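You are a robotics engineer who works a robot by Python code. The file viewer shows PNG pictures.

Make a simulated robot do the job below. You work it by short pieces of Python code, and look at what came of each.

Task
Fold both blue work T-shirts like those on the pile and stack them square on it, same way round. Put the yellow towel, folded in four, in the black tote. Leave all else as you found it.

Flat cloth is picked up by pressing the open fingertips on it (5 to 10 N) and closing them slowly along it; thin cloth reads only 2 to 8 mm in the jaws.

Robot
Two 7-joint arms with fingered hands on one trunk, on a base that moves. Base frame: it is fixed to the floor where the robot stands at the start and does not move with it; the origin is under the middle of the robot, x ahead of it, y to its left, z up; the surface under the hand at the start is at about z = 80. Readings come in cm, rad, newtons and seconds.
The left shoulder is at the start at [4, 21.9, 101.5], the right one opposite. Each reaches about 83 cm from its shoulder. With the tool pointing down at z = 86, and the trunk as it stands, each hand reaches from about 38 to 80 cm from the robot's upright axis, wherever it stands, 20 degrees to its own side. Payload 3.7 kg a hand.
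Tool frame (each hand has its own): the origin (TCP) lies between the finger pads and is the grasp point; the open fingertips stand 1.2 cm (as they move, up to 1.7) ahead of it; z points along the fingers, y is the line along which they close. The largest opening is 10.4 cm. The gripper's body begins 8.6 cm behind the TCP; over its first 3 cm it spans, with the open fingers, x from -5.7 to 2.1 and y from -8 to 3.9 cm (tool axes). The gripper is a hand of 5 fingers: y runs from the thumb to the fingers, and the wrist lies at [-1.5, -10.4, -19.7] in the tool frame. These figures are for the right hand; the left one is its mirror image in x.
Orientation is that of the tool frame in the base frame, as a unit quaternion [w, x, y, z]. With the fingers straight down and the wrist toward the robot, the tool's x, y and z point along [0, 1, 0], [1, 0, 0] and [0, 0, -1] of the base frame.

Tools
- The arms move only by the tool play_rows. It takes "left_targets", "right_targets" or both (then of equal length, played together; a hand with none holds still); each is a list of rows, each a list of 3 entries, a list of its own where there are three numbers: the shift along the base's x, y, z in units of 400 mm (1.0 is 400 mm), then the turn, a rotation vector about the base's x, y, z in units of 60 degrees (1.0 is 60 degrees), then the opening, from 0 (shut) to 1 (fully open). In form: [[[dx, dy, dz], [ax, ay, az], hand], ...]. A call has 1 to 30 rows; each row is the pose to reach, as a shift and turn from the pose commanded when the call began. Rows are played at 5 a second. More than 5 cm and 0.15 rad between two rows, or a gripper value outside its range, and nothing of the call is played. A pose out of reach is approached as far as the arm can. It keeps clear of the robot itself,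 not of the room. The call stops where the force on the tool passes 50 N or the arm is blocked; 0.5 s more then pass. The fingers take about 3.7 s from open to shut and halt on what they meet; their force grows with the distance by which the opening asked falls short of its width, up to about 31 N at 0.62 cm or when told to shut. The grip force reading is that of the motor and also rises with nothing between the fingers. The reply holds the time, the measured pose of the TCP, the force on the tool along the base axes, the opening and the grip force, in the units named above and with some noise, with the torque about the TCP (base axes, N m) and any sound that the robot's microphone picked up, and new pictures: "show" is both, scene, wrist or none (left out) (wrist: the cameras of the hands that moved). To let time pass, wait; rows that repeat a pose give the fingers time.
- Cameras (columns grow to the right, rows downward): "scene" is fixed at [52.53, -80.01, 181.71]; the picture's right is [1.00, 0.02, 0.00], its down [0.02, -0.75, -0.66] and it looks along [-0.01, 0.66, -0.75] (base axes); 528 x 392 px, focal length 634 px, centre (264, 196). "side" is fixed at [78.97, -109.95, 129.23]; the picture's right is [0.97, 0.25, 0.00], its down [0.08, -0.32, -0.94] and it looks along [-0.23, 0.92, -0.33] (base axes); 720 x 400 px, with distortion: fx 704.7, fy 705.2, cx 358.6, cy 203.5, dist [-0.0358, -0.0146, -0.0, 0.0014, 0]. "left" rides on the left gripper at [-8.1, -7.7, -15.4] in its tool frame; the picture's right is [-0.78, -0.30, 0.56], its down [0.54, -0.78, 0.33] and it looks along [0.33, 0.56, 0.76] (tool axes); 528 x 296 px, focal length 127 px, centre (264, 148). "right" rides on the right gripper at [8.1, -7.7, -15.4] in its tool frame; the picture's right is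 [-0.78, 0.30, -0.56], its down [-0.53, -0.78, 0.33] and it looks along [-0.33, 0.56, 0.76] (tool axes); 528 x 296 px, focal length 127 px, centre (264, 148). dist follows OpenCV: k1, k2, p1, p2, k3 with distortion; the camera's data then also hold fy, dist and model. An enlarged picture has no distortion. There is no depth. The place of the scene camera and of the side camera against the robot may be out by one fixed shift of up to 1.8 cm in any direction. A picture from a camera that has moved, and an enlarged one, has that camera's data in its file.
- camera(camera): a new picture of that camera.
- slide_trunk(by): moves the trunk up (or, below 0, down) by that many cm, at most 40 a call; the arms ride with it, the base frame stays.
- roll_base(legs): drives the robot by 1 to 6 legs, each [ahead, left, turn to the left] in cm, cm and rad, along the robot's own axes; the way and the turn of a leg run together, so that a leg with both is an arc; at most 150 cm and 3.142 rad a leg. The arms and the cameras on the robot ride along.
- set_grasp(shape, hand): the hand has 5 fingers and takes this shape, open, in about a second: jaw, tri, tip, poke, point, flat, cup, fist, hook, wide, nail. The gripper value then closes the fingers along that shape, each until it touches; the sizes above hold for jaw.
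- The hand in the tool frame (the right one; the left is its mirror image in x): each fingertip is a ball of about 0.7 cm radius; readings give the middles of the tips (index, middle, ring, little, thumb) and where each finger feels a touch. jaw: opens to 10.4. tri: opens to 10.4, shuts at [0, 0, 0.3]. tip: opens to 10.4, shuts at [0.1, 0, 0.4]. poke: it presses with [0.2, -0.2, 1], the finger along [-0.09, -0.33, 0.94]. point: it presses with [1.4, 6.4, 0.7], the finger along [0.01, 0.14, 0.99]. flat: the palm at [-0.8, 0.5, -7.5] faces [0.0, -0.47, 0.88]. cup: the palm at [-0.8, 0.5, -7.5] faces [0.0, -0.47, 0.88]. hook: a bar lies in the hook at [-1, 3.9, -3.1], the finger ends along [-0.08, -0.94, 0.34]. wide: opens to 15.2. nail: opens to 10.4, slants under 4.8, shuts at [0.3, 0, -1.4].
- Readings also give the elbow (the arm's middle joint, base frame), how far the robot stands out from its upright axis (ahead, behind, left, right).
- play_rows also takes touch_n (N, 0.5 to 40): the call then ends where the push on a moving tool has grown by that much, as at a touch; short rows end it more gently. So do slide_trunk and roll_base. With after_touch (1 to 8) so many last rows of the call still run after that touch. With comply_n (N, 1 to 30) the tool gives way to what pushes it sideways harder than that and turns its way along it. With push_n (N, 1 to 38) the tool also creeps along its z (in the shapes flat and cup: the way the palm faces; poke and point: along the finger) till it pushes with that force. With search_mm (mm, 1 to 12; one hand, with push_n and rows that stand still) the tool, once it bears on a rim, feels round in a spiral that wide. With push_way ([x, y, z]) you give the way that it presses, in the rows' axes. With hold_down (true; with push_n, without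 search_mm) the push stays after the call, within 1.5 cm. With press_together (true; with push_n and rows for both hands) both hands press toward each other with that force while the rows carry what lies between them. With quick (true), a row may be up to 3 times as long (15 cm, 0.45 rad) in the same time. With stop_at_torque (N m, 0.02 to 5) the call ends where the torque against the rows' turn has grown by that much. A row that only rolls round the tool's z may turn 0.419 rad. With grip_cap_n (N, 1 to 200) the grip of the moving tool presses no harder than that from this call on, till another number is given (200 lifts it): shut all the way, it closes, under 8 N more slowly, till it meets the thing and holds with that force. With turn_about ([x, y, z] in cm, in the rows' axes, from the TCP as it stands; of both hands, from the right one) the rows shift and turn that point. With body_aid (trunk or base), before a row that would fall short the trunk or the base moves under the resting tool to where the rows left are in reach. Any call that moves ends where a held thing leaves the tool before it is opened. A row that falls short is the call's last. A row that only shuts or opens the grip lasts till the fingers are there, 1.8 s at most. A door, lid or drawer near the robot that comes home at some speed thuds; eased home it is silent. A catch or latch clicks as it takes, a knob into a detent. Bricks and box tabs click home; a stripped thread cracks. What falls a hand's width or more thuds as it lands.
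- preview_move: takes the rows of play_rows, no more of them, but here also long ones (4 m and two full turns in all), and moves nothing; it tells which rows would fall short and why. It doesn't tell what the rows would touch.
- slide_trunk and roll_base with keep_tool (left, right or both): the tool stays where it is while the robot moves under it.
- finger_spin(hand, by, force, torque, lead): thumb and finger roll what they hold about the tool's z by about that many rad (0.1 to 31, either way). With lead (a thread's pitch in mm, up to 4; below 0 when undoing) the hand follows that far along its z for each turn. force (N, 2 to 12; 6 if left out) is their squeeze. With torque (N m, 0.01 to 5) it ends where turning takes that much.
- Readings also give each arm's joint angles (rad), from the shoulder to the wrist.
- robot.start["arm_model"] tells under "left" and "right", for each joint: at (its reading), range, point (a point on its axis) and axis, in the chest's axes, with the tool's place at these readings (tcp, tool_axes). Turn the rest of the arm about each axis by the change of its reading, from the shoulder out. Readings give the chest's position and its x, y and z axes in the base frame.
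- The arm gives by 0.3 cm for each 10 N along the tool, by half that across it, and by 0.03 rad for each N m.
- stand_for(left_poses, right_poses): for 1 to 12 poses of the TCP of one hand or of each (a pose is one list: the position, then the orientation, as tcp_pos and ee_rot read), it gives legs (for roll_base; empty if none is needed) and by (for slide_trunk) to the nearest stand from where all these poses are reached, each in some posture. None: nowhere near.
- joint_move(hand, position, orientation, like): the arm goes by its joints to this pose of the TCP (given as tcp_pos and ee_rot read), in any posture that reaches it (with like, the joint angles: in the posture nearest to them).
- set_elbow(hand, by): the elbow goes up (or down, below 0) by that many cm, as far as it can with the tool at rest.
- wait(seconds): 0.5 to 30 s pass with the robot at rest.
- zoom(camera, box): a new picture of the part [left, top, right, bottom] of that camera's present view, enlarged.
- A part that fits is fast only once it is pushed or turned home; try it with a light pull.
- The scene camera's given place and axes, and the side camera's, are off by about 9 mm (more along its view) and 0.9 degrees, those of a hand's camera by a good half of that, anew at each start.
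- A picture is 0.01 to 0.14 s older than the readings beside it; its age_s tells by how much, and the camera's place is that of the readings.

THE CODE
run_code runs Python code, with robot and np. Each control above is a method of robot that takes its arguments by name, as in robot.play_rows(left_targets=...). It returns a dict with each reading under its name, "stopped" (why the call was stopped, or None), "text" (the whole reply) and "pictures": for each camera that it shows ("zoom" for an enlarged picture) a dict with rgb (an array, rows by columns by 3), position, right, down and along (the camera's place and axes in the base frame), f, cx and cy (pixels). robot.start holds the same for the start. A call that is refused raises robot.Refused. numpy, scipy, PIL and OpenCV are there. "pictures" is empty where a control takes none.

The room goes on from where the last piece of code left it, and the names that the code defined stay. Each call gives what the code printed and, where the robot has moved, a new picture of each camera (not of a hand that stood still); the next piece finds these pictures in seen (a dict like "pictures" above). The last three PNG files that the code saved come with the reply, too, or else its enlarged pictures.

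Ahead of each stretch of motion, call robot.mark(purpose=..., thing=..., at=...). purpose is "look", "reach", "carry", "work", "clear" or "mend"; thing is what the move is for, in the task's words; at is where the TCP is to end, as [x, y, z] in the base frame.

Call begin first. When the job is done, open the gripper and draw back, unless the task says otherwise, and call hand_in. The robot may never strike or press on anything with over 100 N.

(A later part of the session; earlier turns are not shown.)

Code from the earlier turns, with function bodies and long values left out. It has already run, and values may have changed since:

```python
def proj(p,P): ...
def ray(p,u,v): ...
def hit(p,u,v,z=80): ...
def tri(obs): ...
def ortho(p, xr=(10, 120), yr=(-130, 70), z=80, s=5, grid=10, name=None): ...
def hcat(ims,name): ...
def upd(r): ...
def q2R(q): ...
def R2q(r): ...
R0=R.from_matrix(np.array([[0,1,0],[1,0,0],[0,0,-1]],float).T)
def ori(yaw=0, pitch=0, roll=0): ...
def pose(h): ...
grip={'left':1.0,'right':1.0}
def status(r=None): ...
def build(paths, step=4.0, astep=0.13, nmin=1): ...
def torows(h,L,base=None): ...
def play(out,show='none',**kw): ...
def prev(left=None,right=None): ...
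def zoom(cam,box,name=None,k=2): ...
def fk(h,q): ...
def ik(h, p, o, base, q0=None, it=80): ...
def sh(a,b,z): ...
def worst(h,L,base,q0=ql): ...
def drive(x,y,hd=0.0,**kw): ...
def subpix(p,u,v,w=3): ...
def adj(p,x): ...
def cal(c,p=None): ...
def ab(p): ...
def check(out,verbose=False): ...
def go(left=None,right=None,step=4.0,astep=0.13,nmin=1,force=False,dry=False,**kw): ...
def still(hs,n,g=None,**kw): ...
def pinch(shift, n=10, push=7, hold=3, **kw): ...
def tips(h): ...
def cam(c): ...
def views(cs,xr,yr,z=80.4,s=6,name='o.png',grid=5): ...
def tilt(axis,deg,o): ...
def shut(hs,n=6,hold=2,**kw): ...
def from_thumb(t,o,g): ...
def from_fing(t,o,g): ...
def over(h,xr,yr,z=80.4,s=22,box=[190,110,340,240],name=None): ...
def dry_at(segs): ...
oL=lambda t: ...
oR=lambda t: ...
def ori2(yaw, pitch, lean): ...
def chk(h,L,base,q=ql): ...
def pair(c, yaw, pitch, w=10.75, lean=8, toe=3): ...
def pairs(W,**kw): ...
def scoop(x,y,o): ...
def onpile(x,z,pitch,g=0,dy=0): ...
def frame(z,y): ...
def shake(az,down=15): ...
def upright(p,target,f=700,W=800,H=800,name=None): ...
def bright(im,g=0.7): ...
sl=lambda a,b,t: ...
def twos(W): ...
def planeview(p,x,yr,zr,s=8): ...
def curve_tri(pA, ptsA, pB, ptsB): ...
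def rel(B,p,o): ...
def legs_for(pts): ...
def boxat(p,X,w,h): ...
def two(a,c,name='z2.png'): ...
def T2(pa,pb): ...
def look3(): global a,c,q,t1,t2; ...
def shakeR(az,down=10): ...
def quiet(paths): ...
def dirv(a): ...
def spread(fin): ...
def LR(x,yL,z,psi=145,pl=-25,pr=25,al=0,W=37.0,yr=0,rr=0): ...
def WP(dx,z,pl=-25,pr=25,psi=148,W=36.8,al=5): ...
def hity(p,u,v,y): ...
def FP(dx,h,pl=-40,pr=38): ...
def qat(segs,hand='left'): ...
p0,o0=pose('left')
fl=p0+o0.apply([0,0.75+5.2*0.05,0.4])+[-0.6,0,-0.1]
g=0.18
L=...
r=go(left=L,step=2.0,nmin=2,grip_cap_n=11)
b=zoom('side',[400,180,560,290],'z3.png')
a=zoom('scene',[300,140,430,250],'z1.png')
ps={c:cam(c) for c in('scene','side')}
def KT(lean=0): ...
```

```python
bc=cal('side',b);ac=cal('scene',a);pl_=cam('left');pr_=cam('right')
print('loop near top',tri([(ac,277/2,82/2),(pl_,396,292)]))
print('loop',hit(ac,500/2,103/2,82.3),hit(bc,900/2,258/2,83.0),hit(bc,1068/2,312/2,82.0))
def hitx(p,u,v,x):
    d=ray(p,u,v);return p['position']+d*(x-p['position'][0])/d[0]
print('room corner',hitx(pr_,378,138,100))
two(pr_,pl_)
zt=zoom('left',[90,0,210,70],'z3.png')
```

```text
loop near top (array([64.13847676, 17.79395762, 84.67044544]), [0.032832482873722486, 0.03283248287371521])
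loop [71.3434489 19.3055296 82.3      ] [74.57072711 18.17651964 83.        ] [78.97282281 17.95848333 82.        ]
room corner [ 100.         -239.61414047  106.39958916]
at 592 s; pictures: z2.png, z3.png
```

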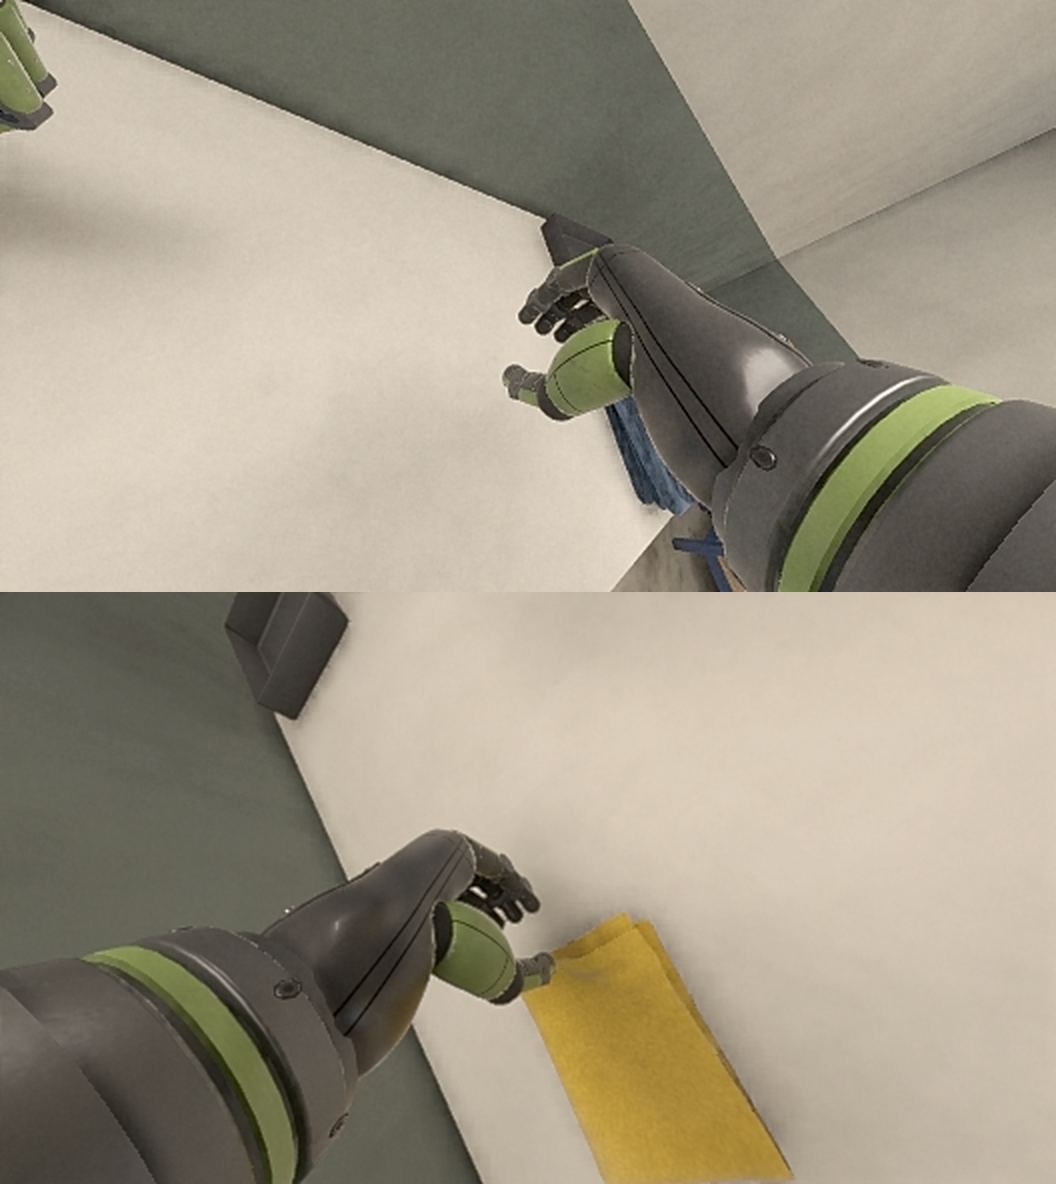

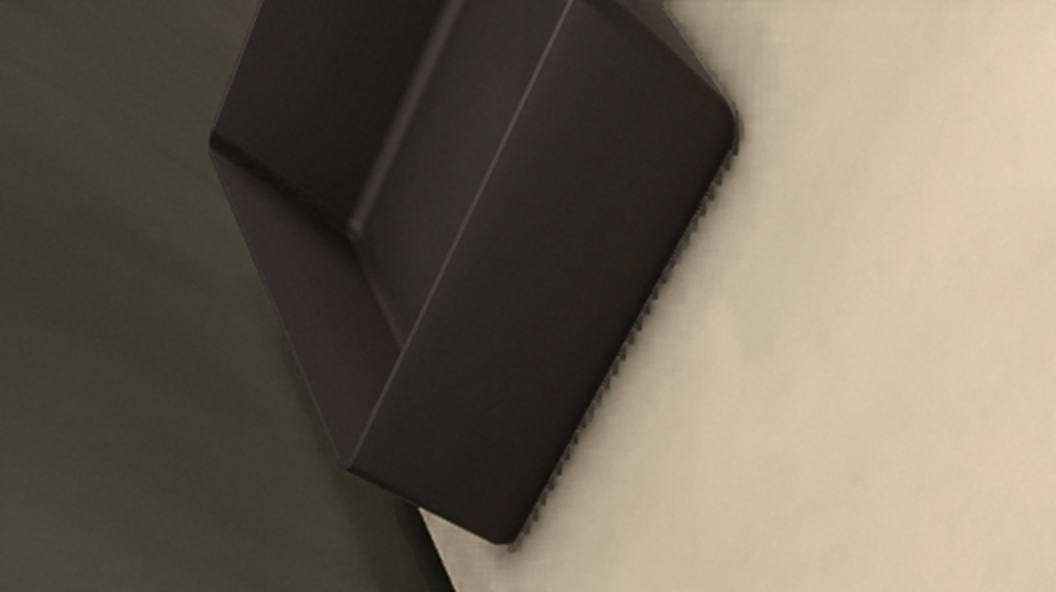

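```python
oS=ori(-93.5,42);gS=0.52
L=[([69.5,10,92],ori(-93.5,10),0.42),(from_thumb([70.7,23.2,85.5],oS,gS),ori(-93.5,38),gS),(from_thumb([70.7,22.6,81.5],oS,gS),oS,gS)]
print(quiet({'left':L+[(from_thumb([70.7,19,80.9],oS,0.1),oS,0.1),([70.7,14,92],oS),([70.5,8,103],ori(-92,40))]}))
robot.mark(purpose='reach',thing='folded yellow towel, at its fold',at=np.round(L[-1][0],1).tolist())
r=go(left=L,step=3.5,astep=0.13);status(r);print(tips('left'))
zl=zoom('left',[200,100,400,250],'z2.png');b=zoom('side',[400,160,560,290],'z3.png');a=zoom('scene',[300,110,430,250],'z1.png')
```

```text
(True, 'every row is in reach\nleft fingertips at the last pose, as now bent (base frame): [[69.9, 6.1, 104.1], [71.6, 5.9, 104.2], [73.3, 6.1, 104.5], [74.7, 6.7, 105.6], [70.6, 9.6, 101.4]]')
left [70.7 20.3 84.1] yaw/roll/pitch [-93.   0.  42.] F [1.5, -0.7, 0.0] gap 5.32 gf 0.1 elb [45.91, 44.01, 102.4]
right [ 52.5 -35.8  99.9] yaw/roll/pitch [-29.   0.  12.] F [0.6, -0.2, 0.6] gap 3.18 gf 0.2 elb [16.59, -48.99, 118.78]
base [18.96, 4.92, -0.177] trunk [-43.4, 3.7] t 595.3
[[69.88679718 17.49043943 86.08703292]
 [71.55734219 17.4507808  86.08446736]
 [73.35129033 17.48885592 86.34215002]
 [74.7696827  18.1959383  87.33467084]
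 [70.79814585 22.78770618 81.59155645]]
at 595 s; pictures: scene, left, side, z2.png, z3.png, z1.png
```

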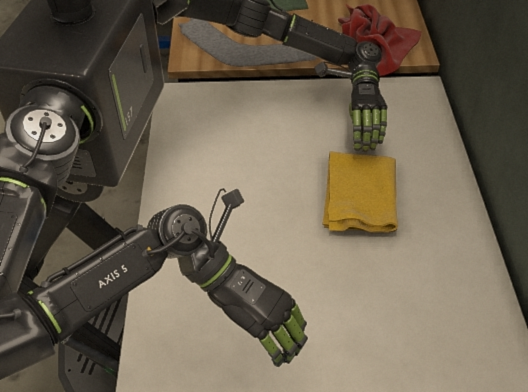

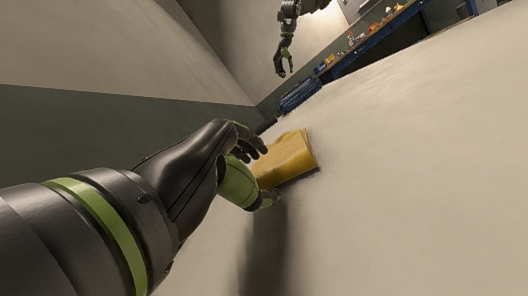

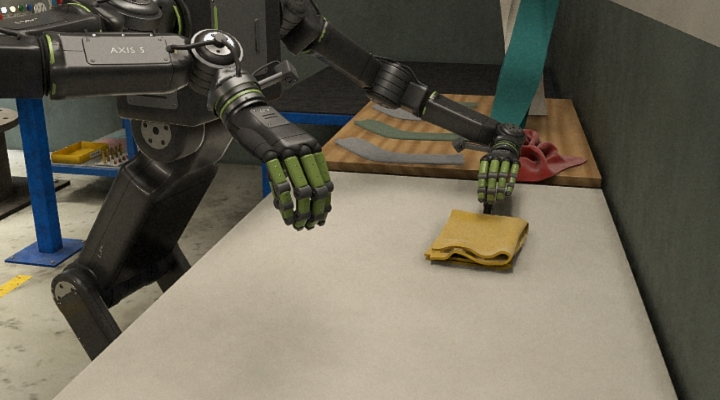

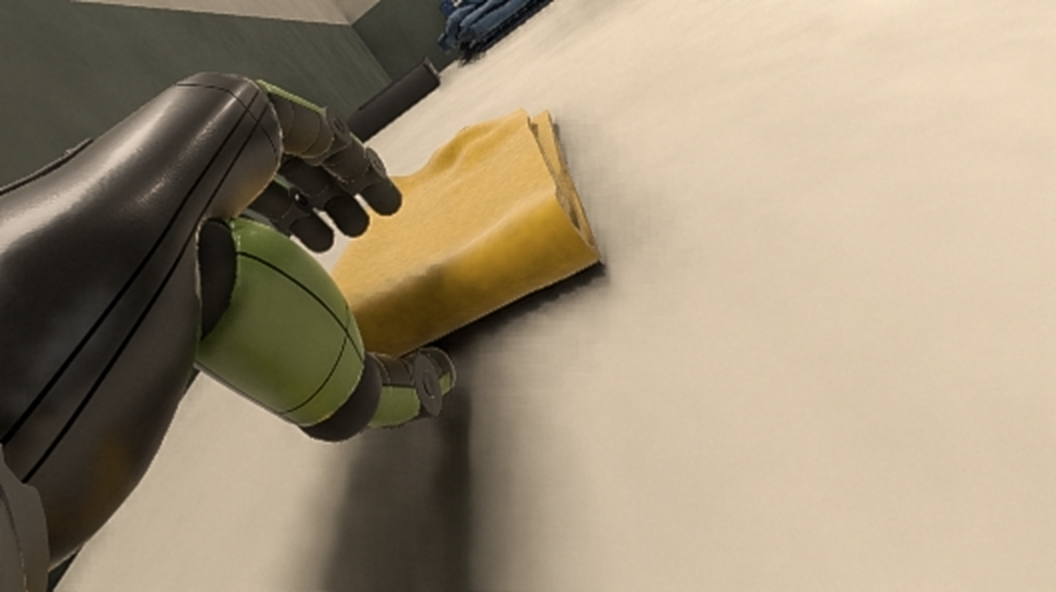

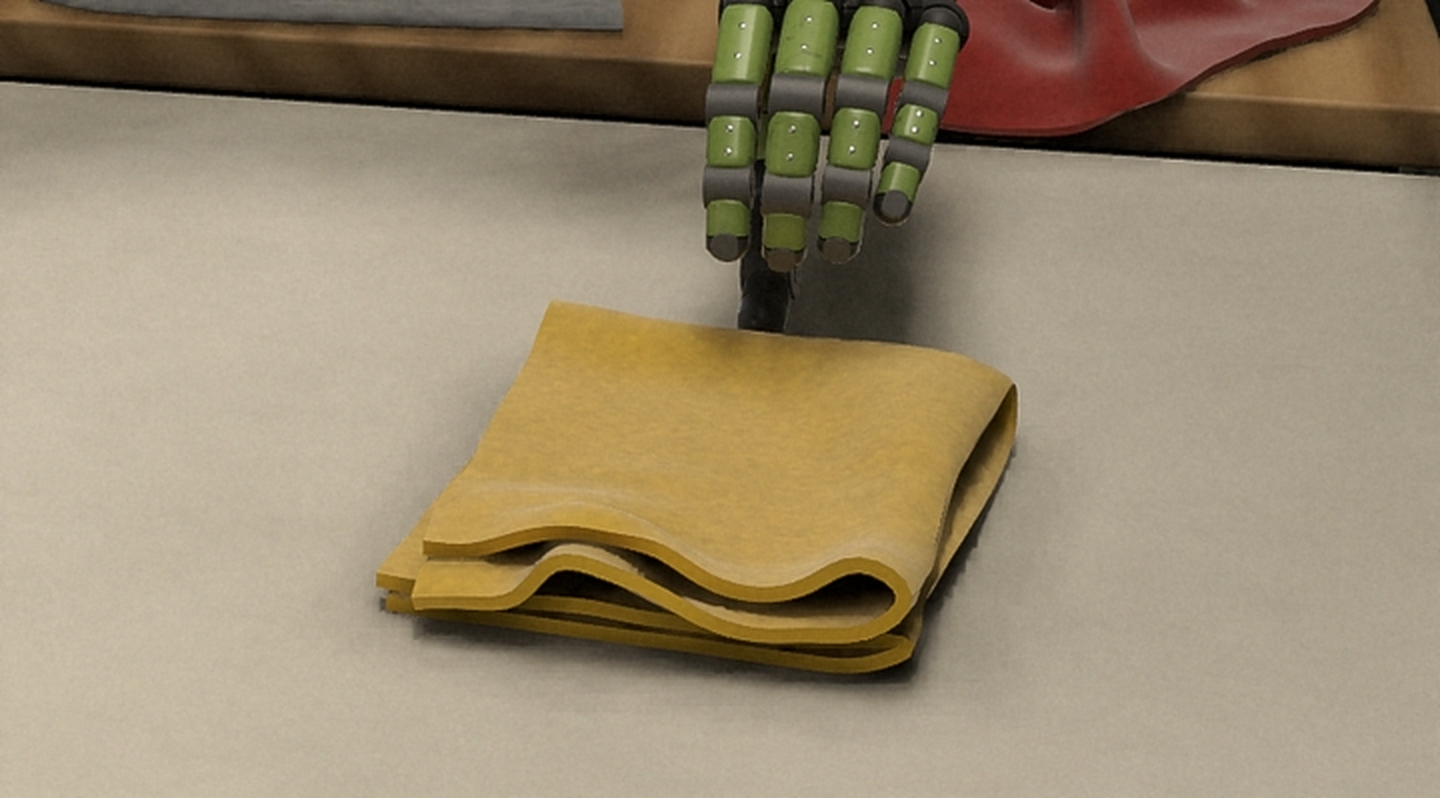

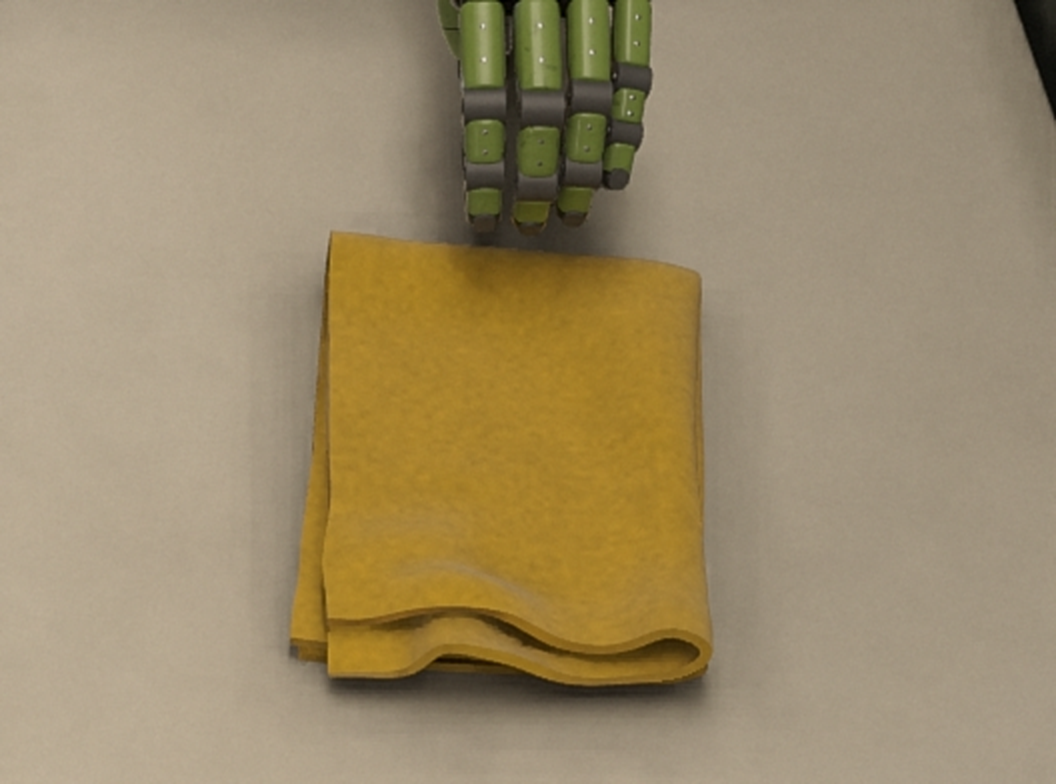

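```python
bc=cal('side',b);ac=cal('scene',a);zc=cal('left',zl)
# tangent rays to the fold's profile in the plane x=71
for nm,p_,u,v in(('left lower',zc,430,343),('left lower2',zc,405,354),('scene top',ac,510,249),('side top',bc,775,333)):
    d=ray(p_,u/2,v/2);c=p_['position']
    ts=np.linspace(0,200,4001);P=c+ts[:,None]*d
    for z in(83.5,82.5,81.5,80.7):
        print(nm,z,np.round(hit(p_,u/2,v/2,z),1),end='; ')
    print()
print('thumb px',proj(zc,tips('left')[4])*2, 'middle tip px scene',proj(ac,tips('left')[1])*2,'side',proj(bc,tips('left')[1])*2)
```

```text
left lower 83.5 [69.6 23.8 83.5]; left lower 82.5 [70.4 22.  82.5]; left lower 81.5 [71.2 20.2 81.5]; left lower 80.7 [71.8 18.8 80.7]; 
left lower2 83.5 [70.5 23.6 83.5]; left lower2 82.5 [71.5 21.8 82.5]; left lower2 81.5 [72.4 20.  81.5]; left lower2 80.7 [73.2 18.6 80.7]; 
scene top 83.5 [71.3 18.1 83.5]; scene top 82.5 [71.5 19.1 82.5]; scene top 81.5 [71.7 20.1 81.5]; scene top 80.7 [71.8 20.9 80.7]; 
side top 83.5 [71.7 16.7 83.5]; side top 82.5 [71.5 19.5 82.5]; side top 81.5 [71.3 22.2 81.5]; side top 80.7 [71.2 24.5 80.7]; 
thumb px [435.19767164 383.02155749] middle tip px scene [526.19900885 213.20290945] side [778.88237773 246.27263499]
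at 595 s; pictures: none, as the robot has not moved
```

```python
oS=ori(-93.5,40)
W_=[(21.3,80.95,0.45),(20.2,80.9,0.36),(19.5,80.9,0.28),(18.9,80.9,0.21),(18.3,80.9,0.14),(17.8,80.9,0.08)]
rows=[(from_thumb([70.7,y,z],oS,g),oS,g) for y,z,g in W_]
rows+=[(rows[-1][0],oS,0)]*4
robot.mark(purpose='reach',thing='folded yellow towel, at its fold',at=np.round(rows[-1][0],1).tolist())
r=play({'left':rows},grip_cap_n=12);status(r);print(tips('left'))
zl=zoom('left',[200,100,400,250],'z2.png');b=zoom('side',[400,160,560,290],'z3.png');a=zoom('scene',[300,110,430,250],'z1.png')
```

```text
left [70.6 17.  81.9] yaw/roll/pitch [-94.  -0.  40.] F [1.9, -0.5, 1.3] gap 1.12 gf 12.1 elb [46.5, 42.21, 101.19]
right [ 52.5 -35.9  99.9] yaw/roll/pitch [-29.   0.  12.] F [0.7, -0.1, 0.1] gap 3.18 gf 0.0 elb [16.59, -48.99, 118.78]
base [18.96, 4.92, -0.177] trunk [-43.4, 3.7] t 597.9
[[70.0005404  15.80732722 82.51366319]
 [71.60390289 15.81697595 82.33273324]
 [73.39417496 16.21523356 82.45486753]
 [74.92216141 16.8458229  83.39114446]
 [70.73543404 17.62469358 81.15090464]]
at 598 s; pictures: scene, left, side, z2.png, z3.png, z1.png
```

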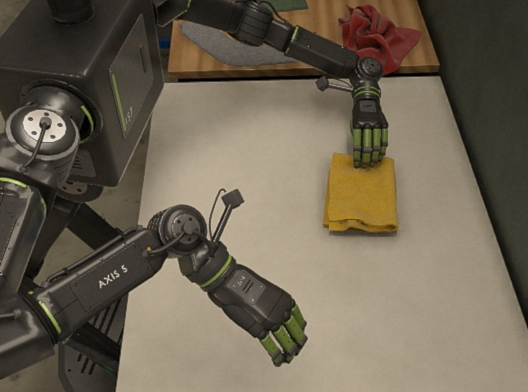

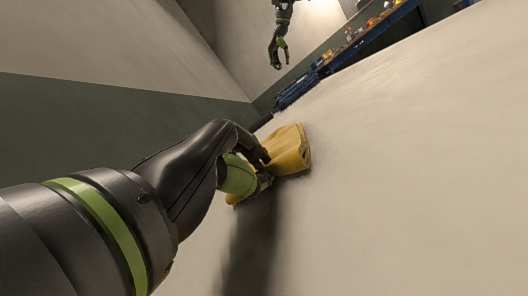

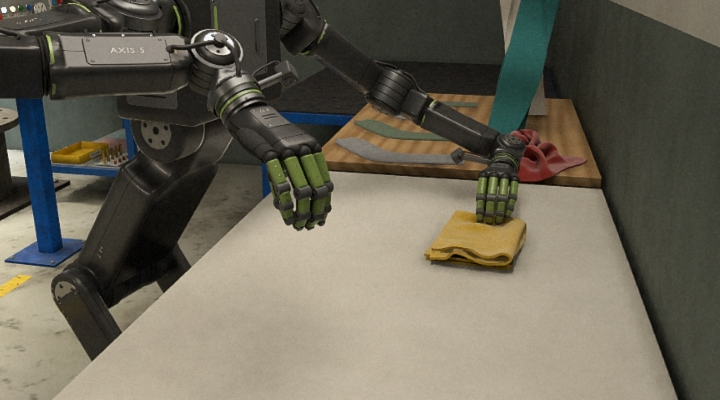

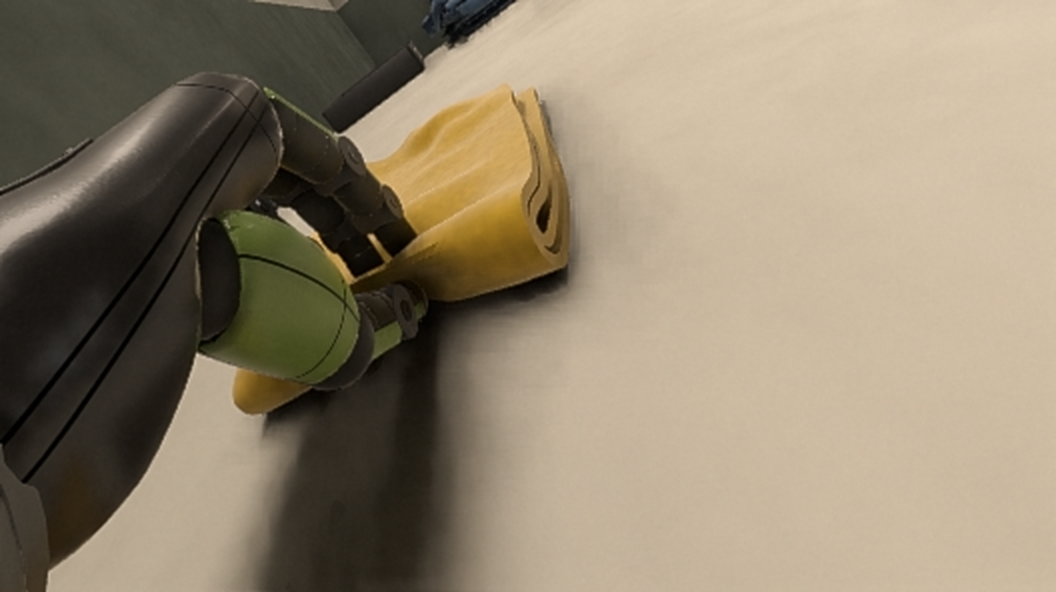

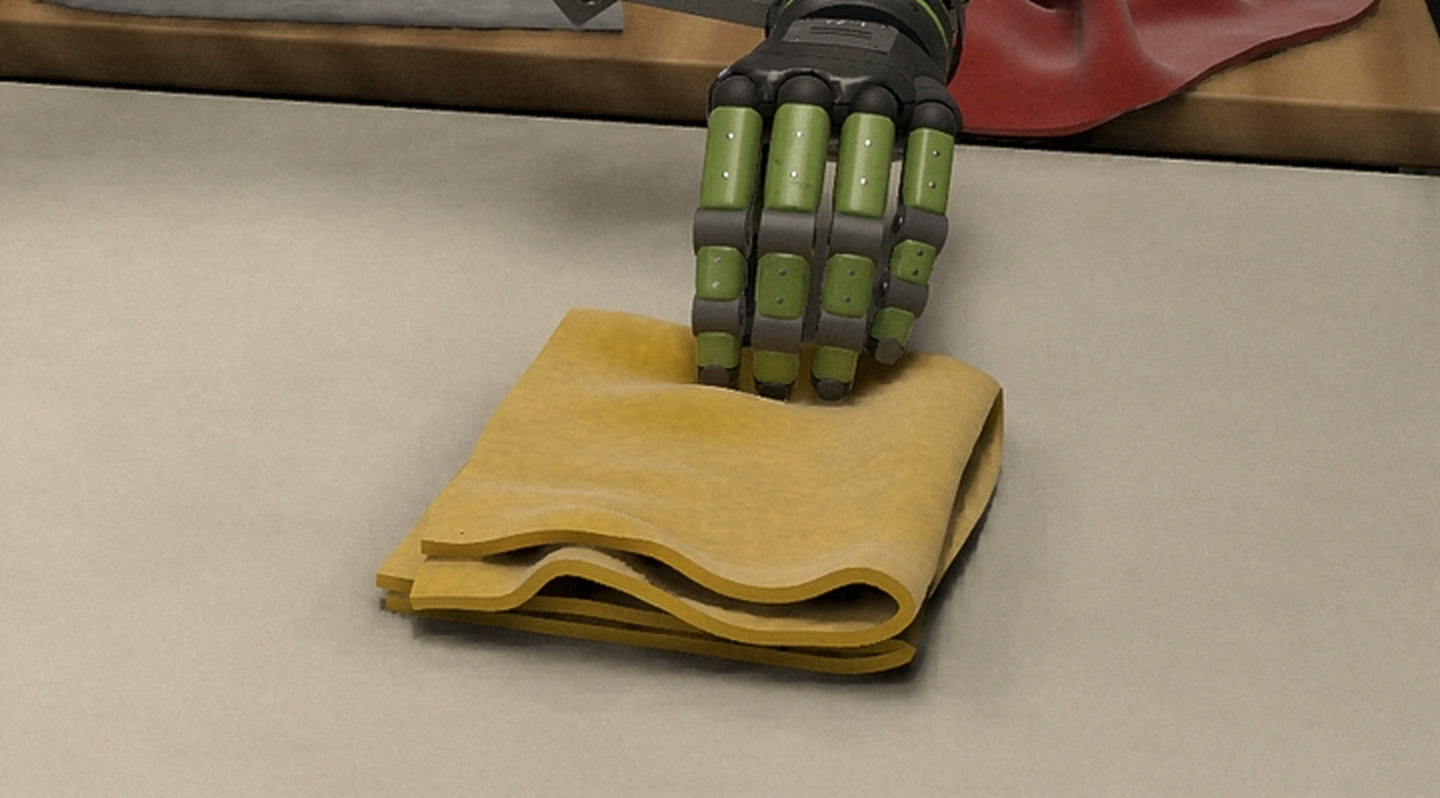

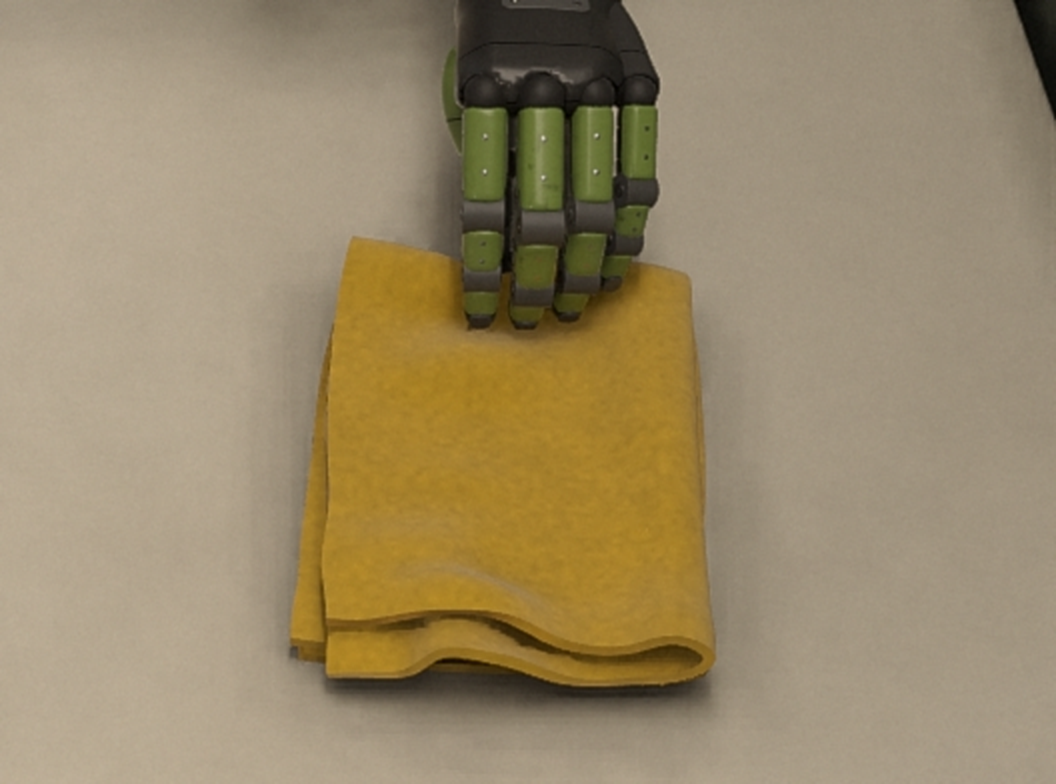

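```python
BT=(20,-52,-0.55)
pc,oc=rel(BT,[81,-78,108],ori(-90,42));print(pc,(oc*R0.inv()).as_euler('ZXY',degrees=True))
L=[([70.5,15.5,87],ori(-93.5,40),0),([70.3,11,96],ori(-93,40),0),([71.5,7.5,103.5],ori(-90,41),0)]
print(quiet({'left':L+[(pc,oc,0)]})[0])
robot.mark(purpose='carry',thing='folded yellow towel to the black tote',at=[83,-77,84])
r=go(left=L,step=2.5);status(r)
zl=zoom('left',[180,80,420,270],'z2.png');b=zoom('side',[400,80,560,290],'z3.png');a=zoom('scene',[290,60,450,250],'z1.png')
```

```text
[ 85.24021698   2.93686179 108.        ] [-68.62867424   0.         -42.        ]
True
left [ 71.5   7.5 103.4] yaw/roll/pitch [-90.  -0.  41.] F [1.5, -0.9, -0.6] gap 1.08 gf 12.1 elb [48.9, 45.1, 108.21]
right [ 52.5 -35.9  99.9] yaw/roll/pitch [-29.   0.  12.] F [0.4, -0.3, 0.2] gap 3.18 gf 0.1 elb [16.59, -48.99, 118.78]
base [18.96, 4.92, -0.177] trunk [-43.4, 3.7] t 601.1
at 604 s; pictures: scene, left, side, z2.png, z3.png, z1.png
```

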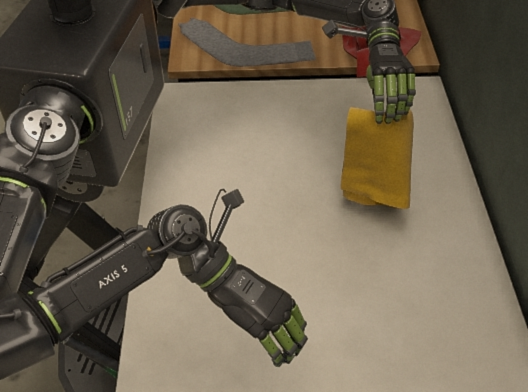

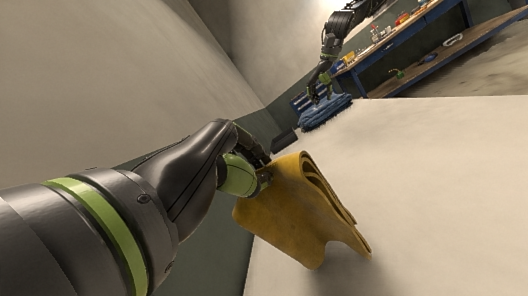

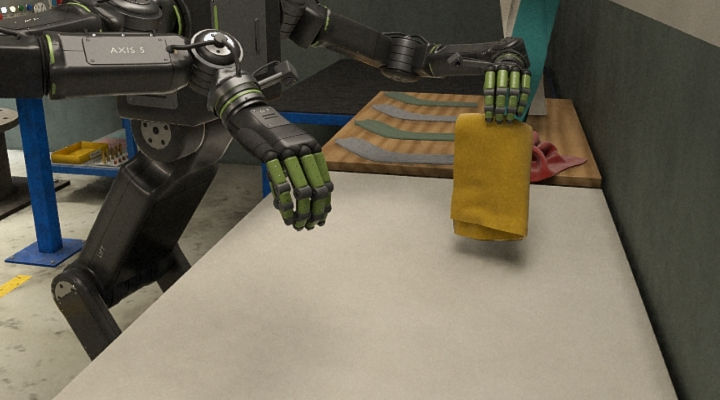

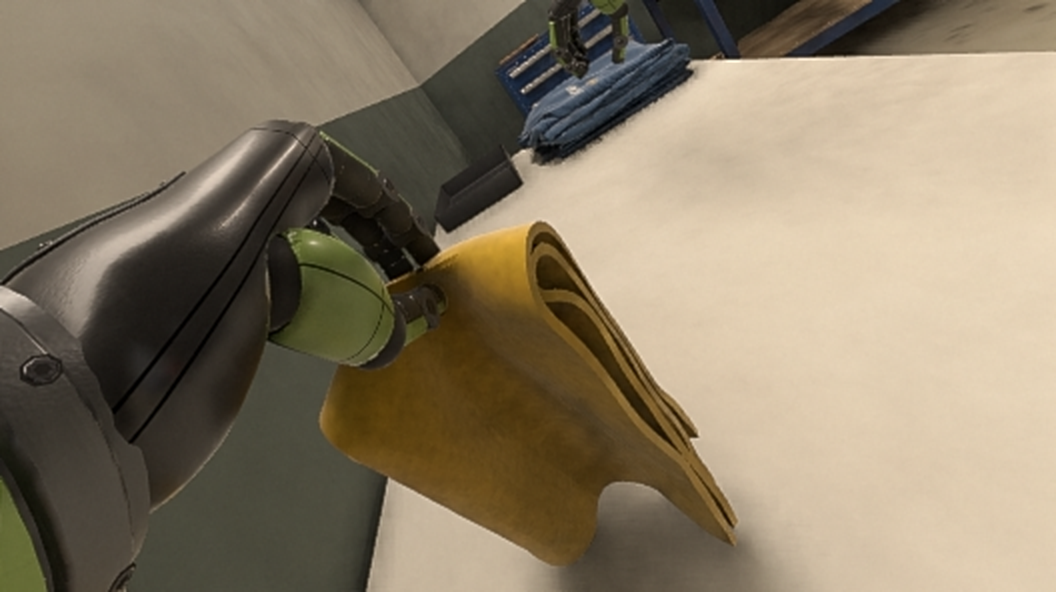

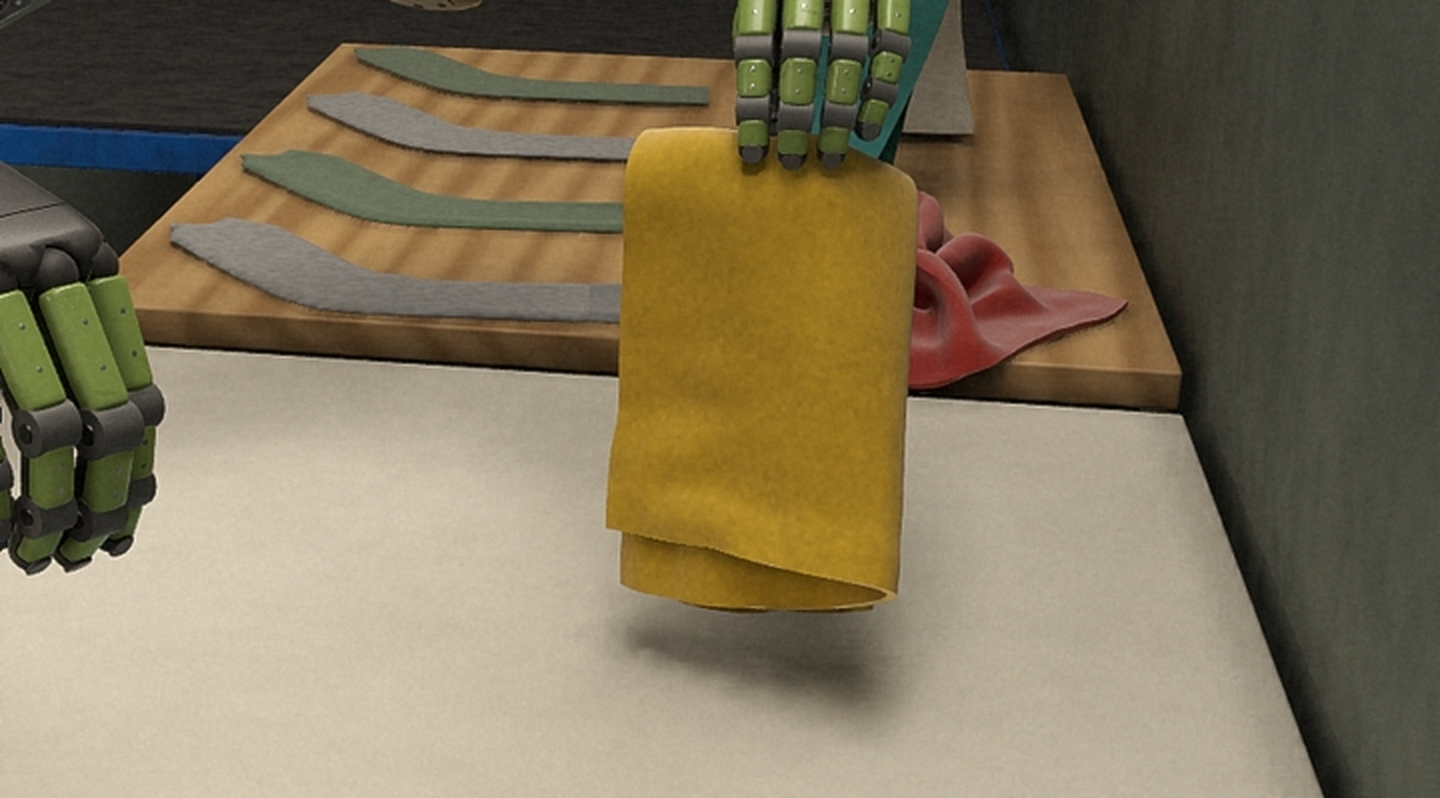

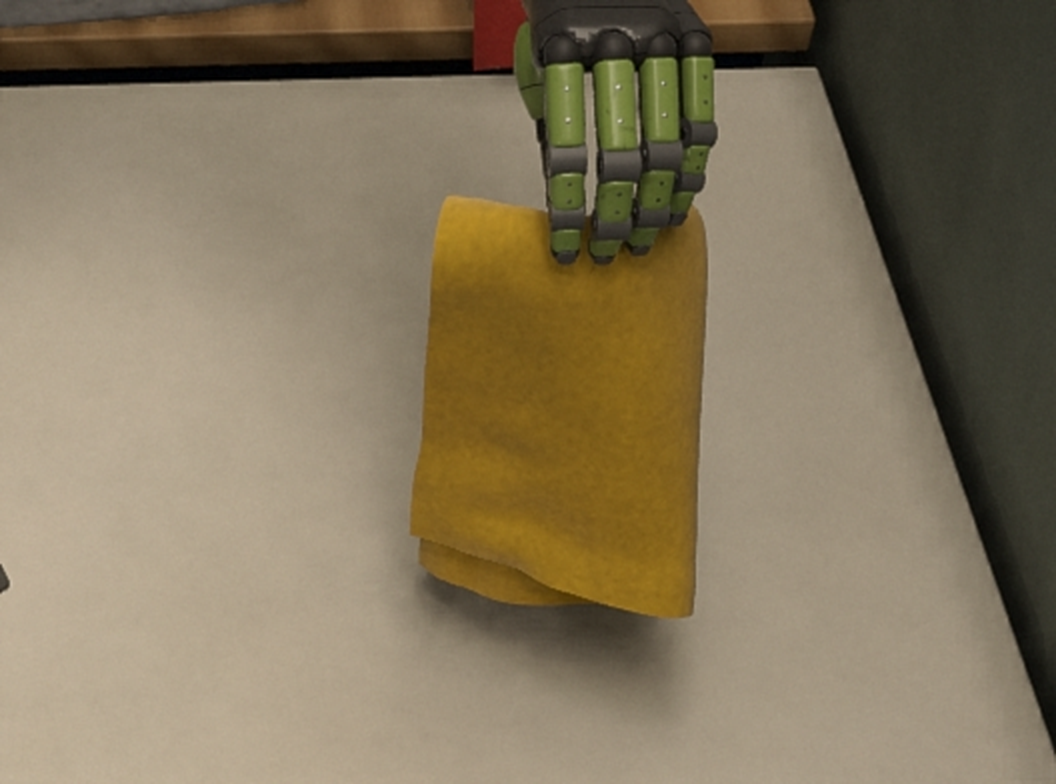

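```python
bc=cal('side',b);ac=cal('scene',a);zc=cal('left',zl);p0=pose('left')[0]
for nm,obs in (('top outer near',[(bc,607/2,528/2),(ac,411/2,533/2)]),('top inner near',[(bc,621/2,583/2),(ac,420/2,562/2)]),('top far',[(bc,897/2,596/2),(ac,693/2,614/2)]),('loop near',[(bc,640/2,131/2),(ac,447/2,198/2),(zc,540/2,222/2)])):
    X,e=tri(obs);print(nm,np.round(X,1),np.round(X-p0,1),np.round(e,2))
for z in (83,84,85): print(z,np.round(hit(zc,735/2,545/2,z)-p0,1),np.round(hit(zc,565/2,565/2,z)-p0,1),np.round(hit(zc,625/2,482/2,z)-p0,1))
```

```text
top outer near [65.8  5.6 86. ] [ -5.7  -1.9 -17.4] [0.04 0.04]
top inner near [66.5  6.2 83.1] [ -5.   -1.2 -20.4] [0.06 0.06]
top far [79.   0.5 86. ] [  7.5  -7.  -17.5] [0.05 0.05]
loop near [ 65.8   9.2 104.2] [-5.7  1.8  0.7] [0.27 0.43 0.5 ]
83 [ -4.7   0.7 -20.5] [  4.8  -0.2 -20.5] [ -0.3  -3.8 -20.5]
84 [ -4.8   1.3 -19.5] [  4.3   0.4 -19.5] [ -0.6  -3.1 -19.5]
85 [ -4.9   1.8 -18.5] [  3.9   1.  -18.5] [ -0.9  -2.4 -18.5]
at 604 s; pictures: none, as the robot has not moved
```

```python
BT=(19.5,-53,-0.57)
pc,oc=rel(BT,[80.5,-75,109.5],ori(-90,36));print(pc)
print(qat([(BT,[([80.5,-75,109.5],ori(-90,36)),([83,-86.5,104],ori(-90,32)),([83,-90,101.3],ori(-90,32)),([83,-82,96],ori(-90,32)),([83,-76.5,83.5],ori(-90,22)),([83,-73,92],ori(-90,10))])]))
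lg=legs_for([(18.5,-24,-0.37),BT]);print(lg)
```

```text
[ 83.73477579   7.95783171 109.5       ]
(True, '')
[[7.379924751196102, -28.012789259130788, -0.193], [14.048673315273053, -25.44498117514097, -0.19999999999999996]]
at 604 s; pictures: scene, side
```

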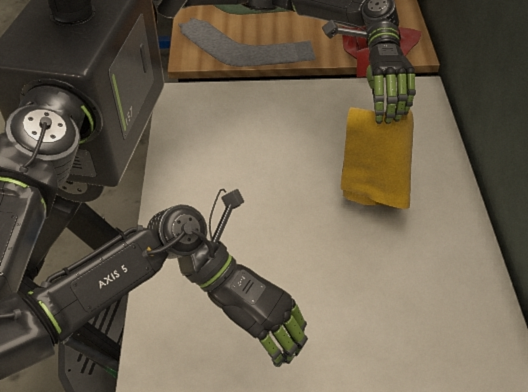

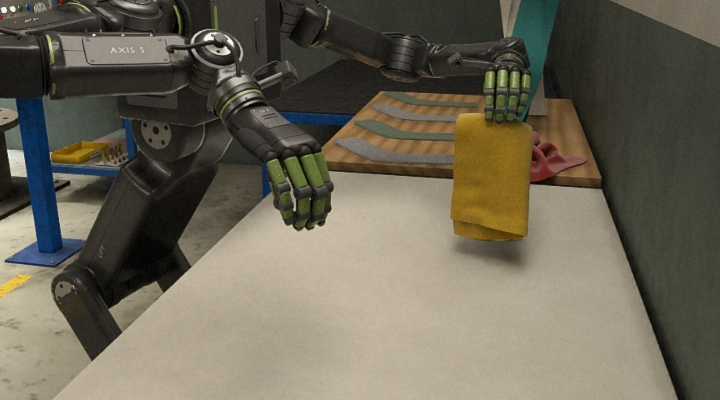

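```python
robot.mark(purpose='carry',thing='folded yellow towel to the black tote',at=[80.5,-75,109.5])
r=go(left=[(pc,oc,0)],step=2.5,astep=0.08);status(r)
if not r['stopped']:
    r=upd(robot.roll_base(legs=lg));status(r)
pl_=cam('left');pr_=cam('right');two(pl_,pr_)
```

```text
left [ 83.7   8.  109.6] yaw/roll/pitch [-68.  -0.  36.] F [0.8, -0.6, -0.1] gap 1.08 gf 11.8 elb [52.9, 42.4, 113.49]
right [ 52.5 -35.9  99.9] yaw/roll/pitch [-29.   0.  12.] F [0.2, -0.4, 0.1] gap 3.18 gf 0.0 elb [16.49, -49.0, 118.8]
base [18.96, 4.92, -0.177] trunk [-43.4, 3.7] t 605.6
left [ 80.5 -75.1 109.5] yaw/roll/pitch [-90.   0.  36.] F [0.5, -0.7, -0.2] gap 1.08 gf 12.1 elb [65.08, -31.5, 113.52]
right [  35.  -103.8   99.9] yaw/roll/pitch [-52.   0.  12.] F [0.0, -0.1, 0.3] gap 3.18 gf 0.0 elb [-3.19, -102.3, 118.8]
base [19.17, -52.85, -0.569] trunk [-43.4, 3.7] t 610.2
at 612 s; pictures: scene, right, left, side, z2.png
```

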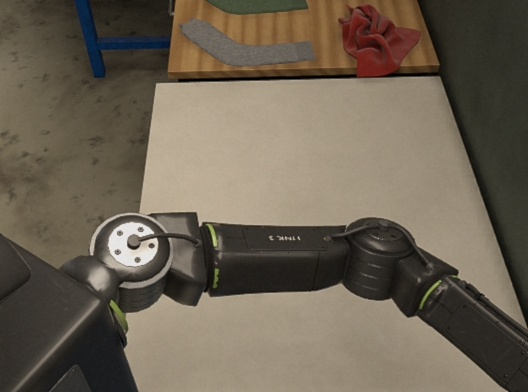

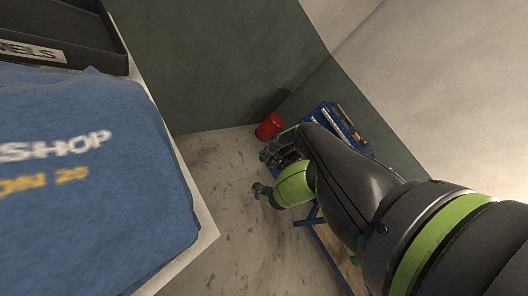

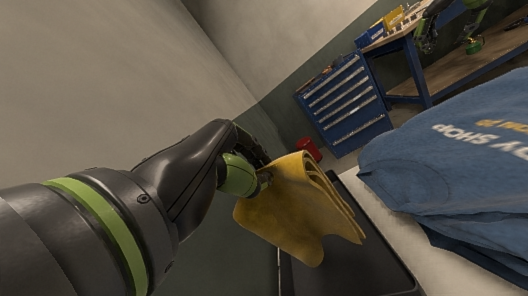

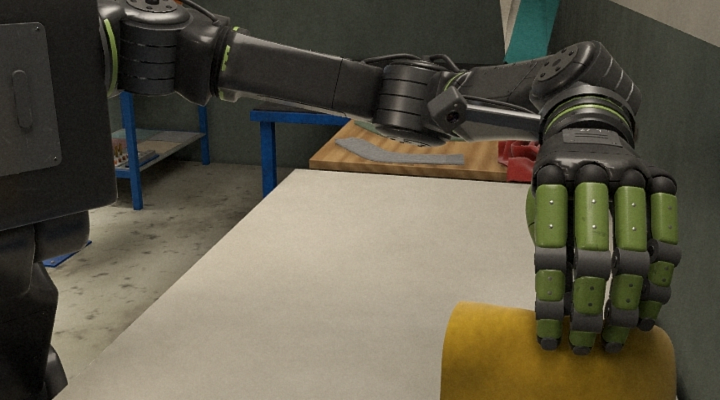

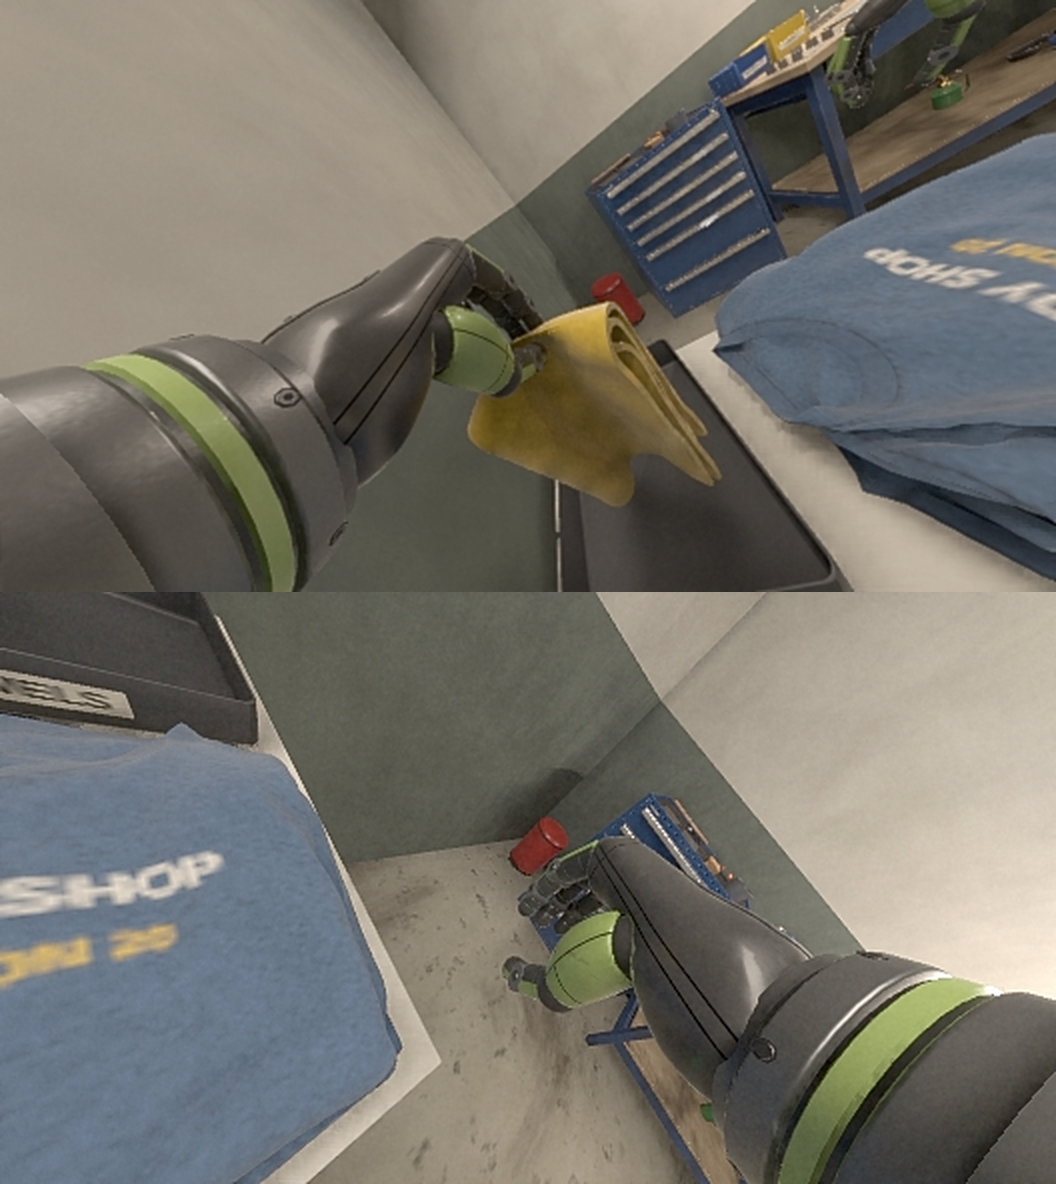

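```python
zl=zoom('left',[250,150,450,296]);zr=zoom('right',[0,0,170,95])
two(zl,zr);zlc=cal('left',zl);zrc=cal('right',zr)
```

```text
at 614 s; pictures: z2.png
```

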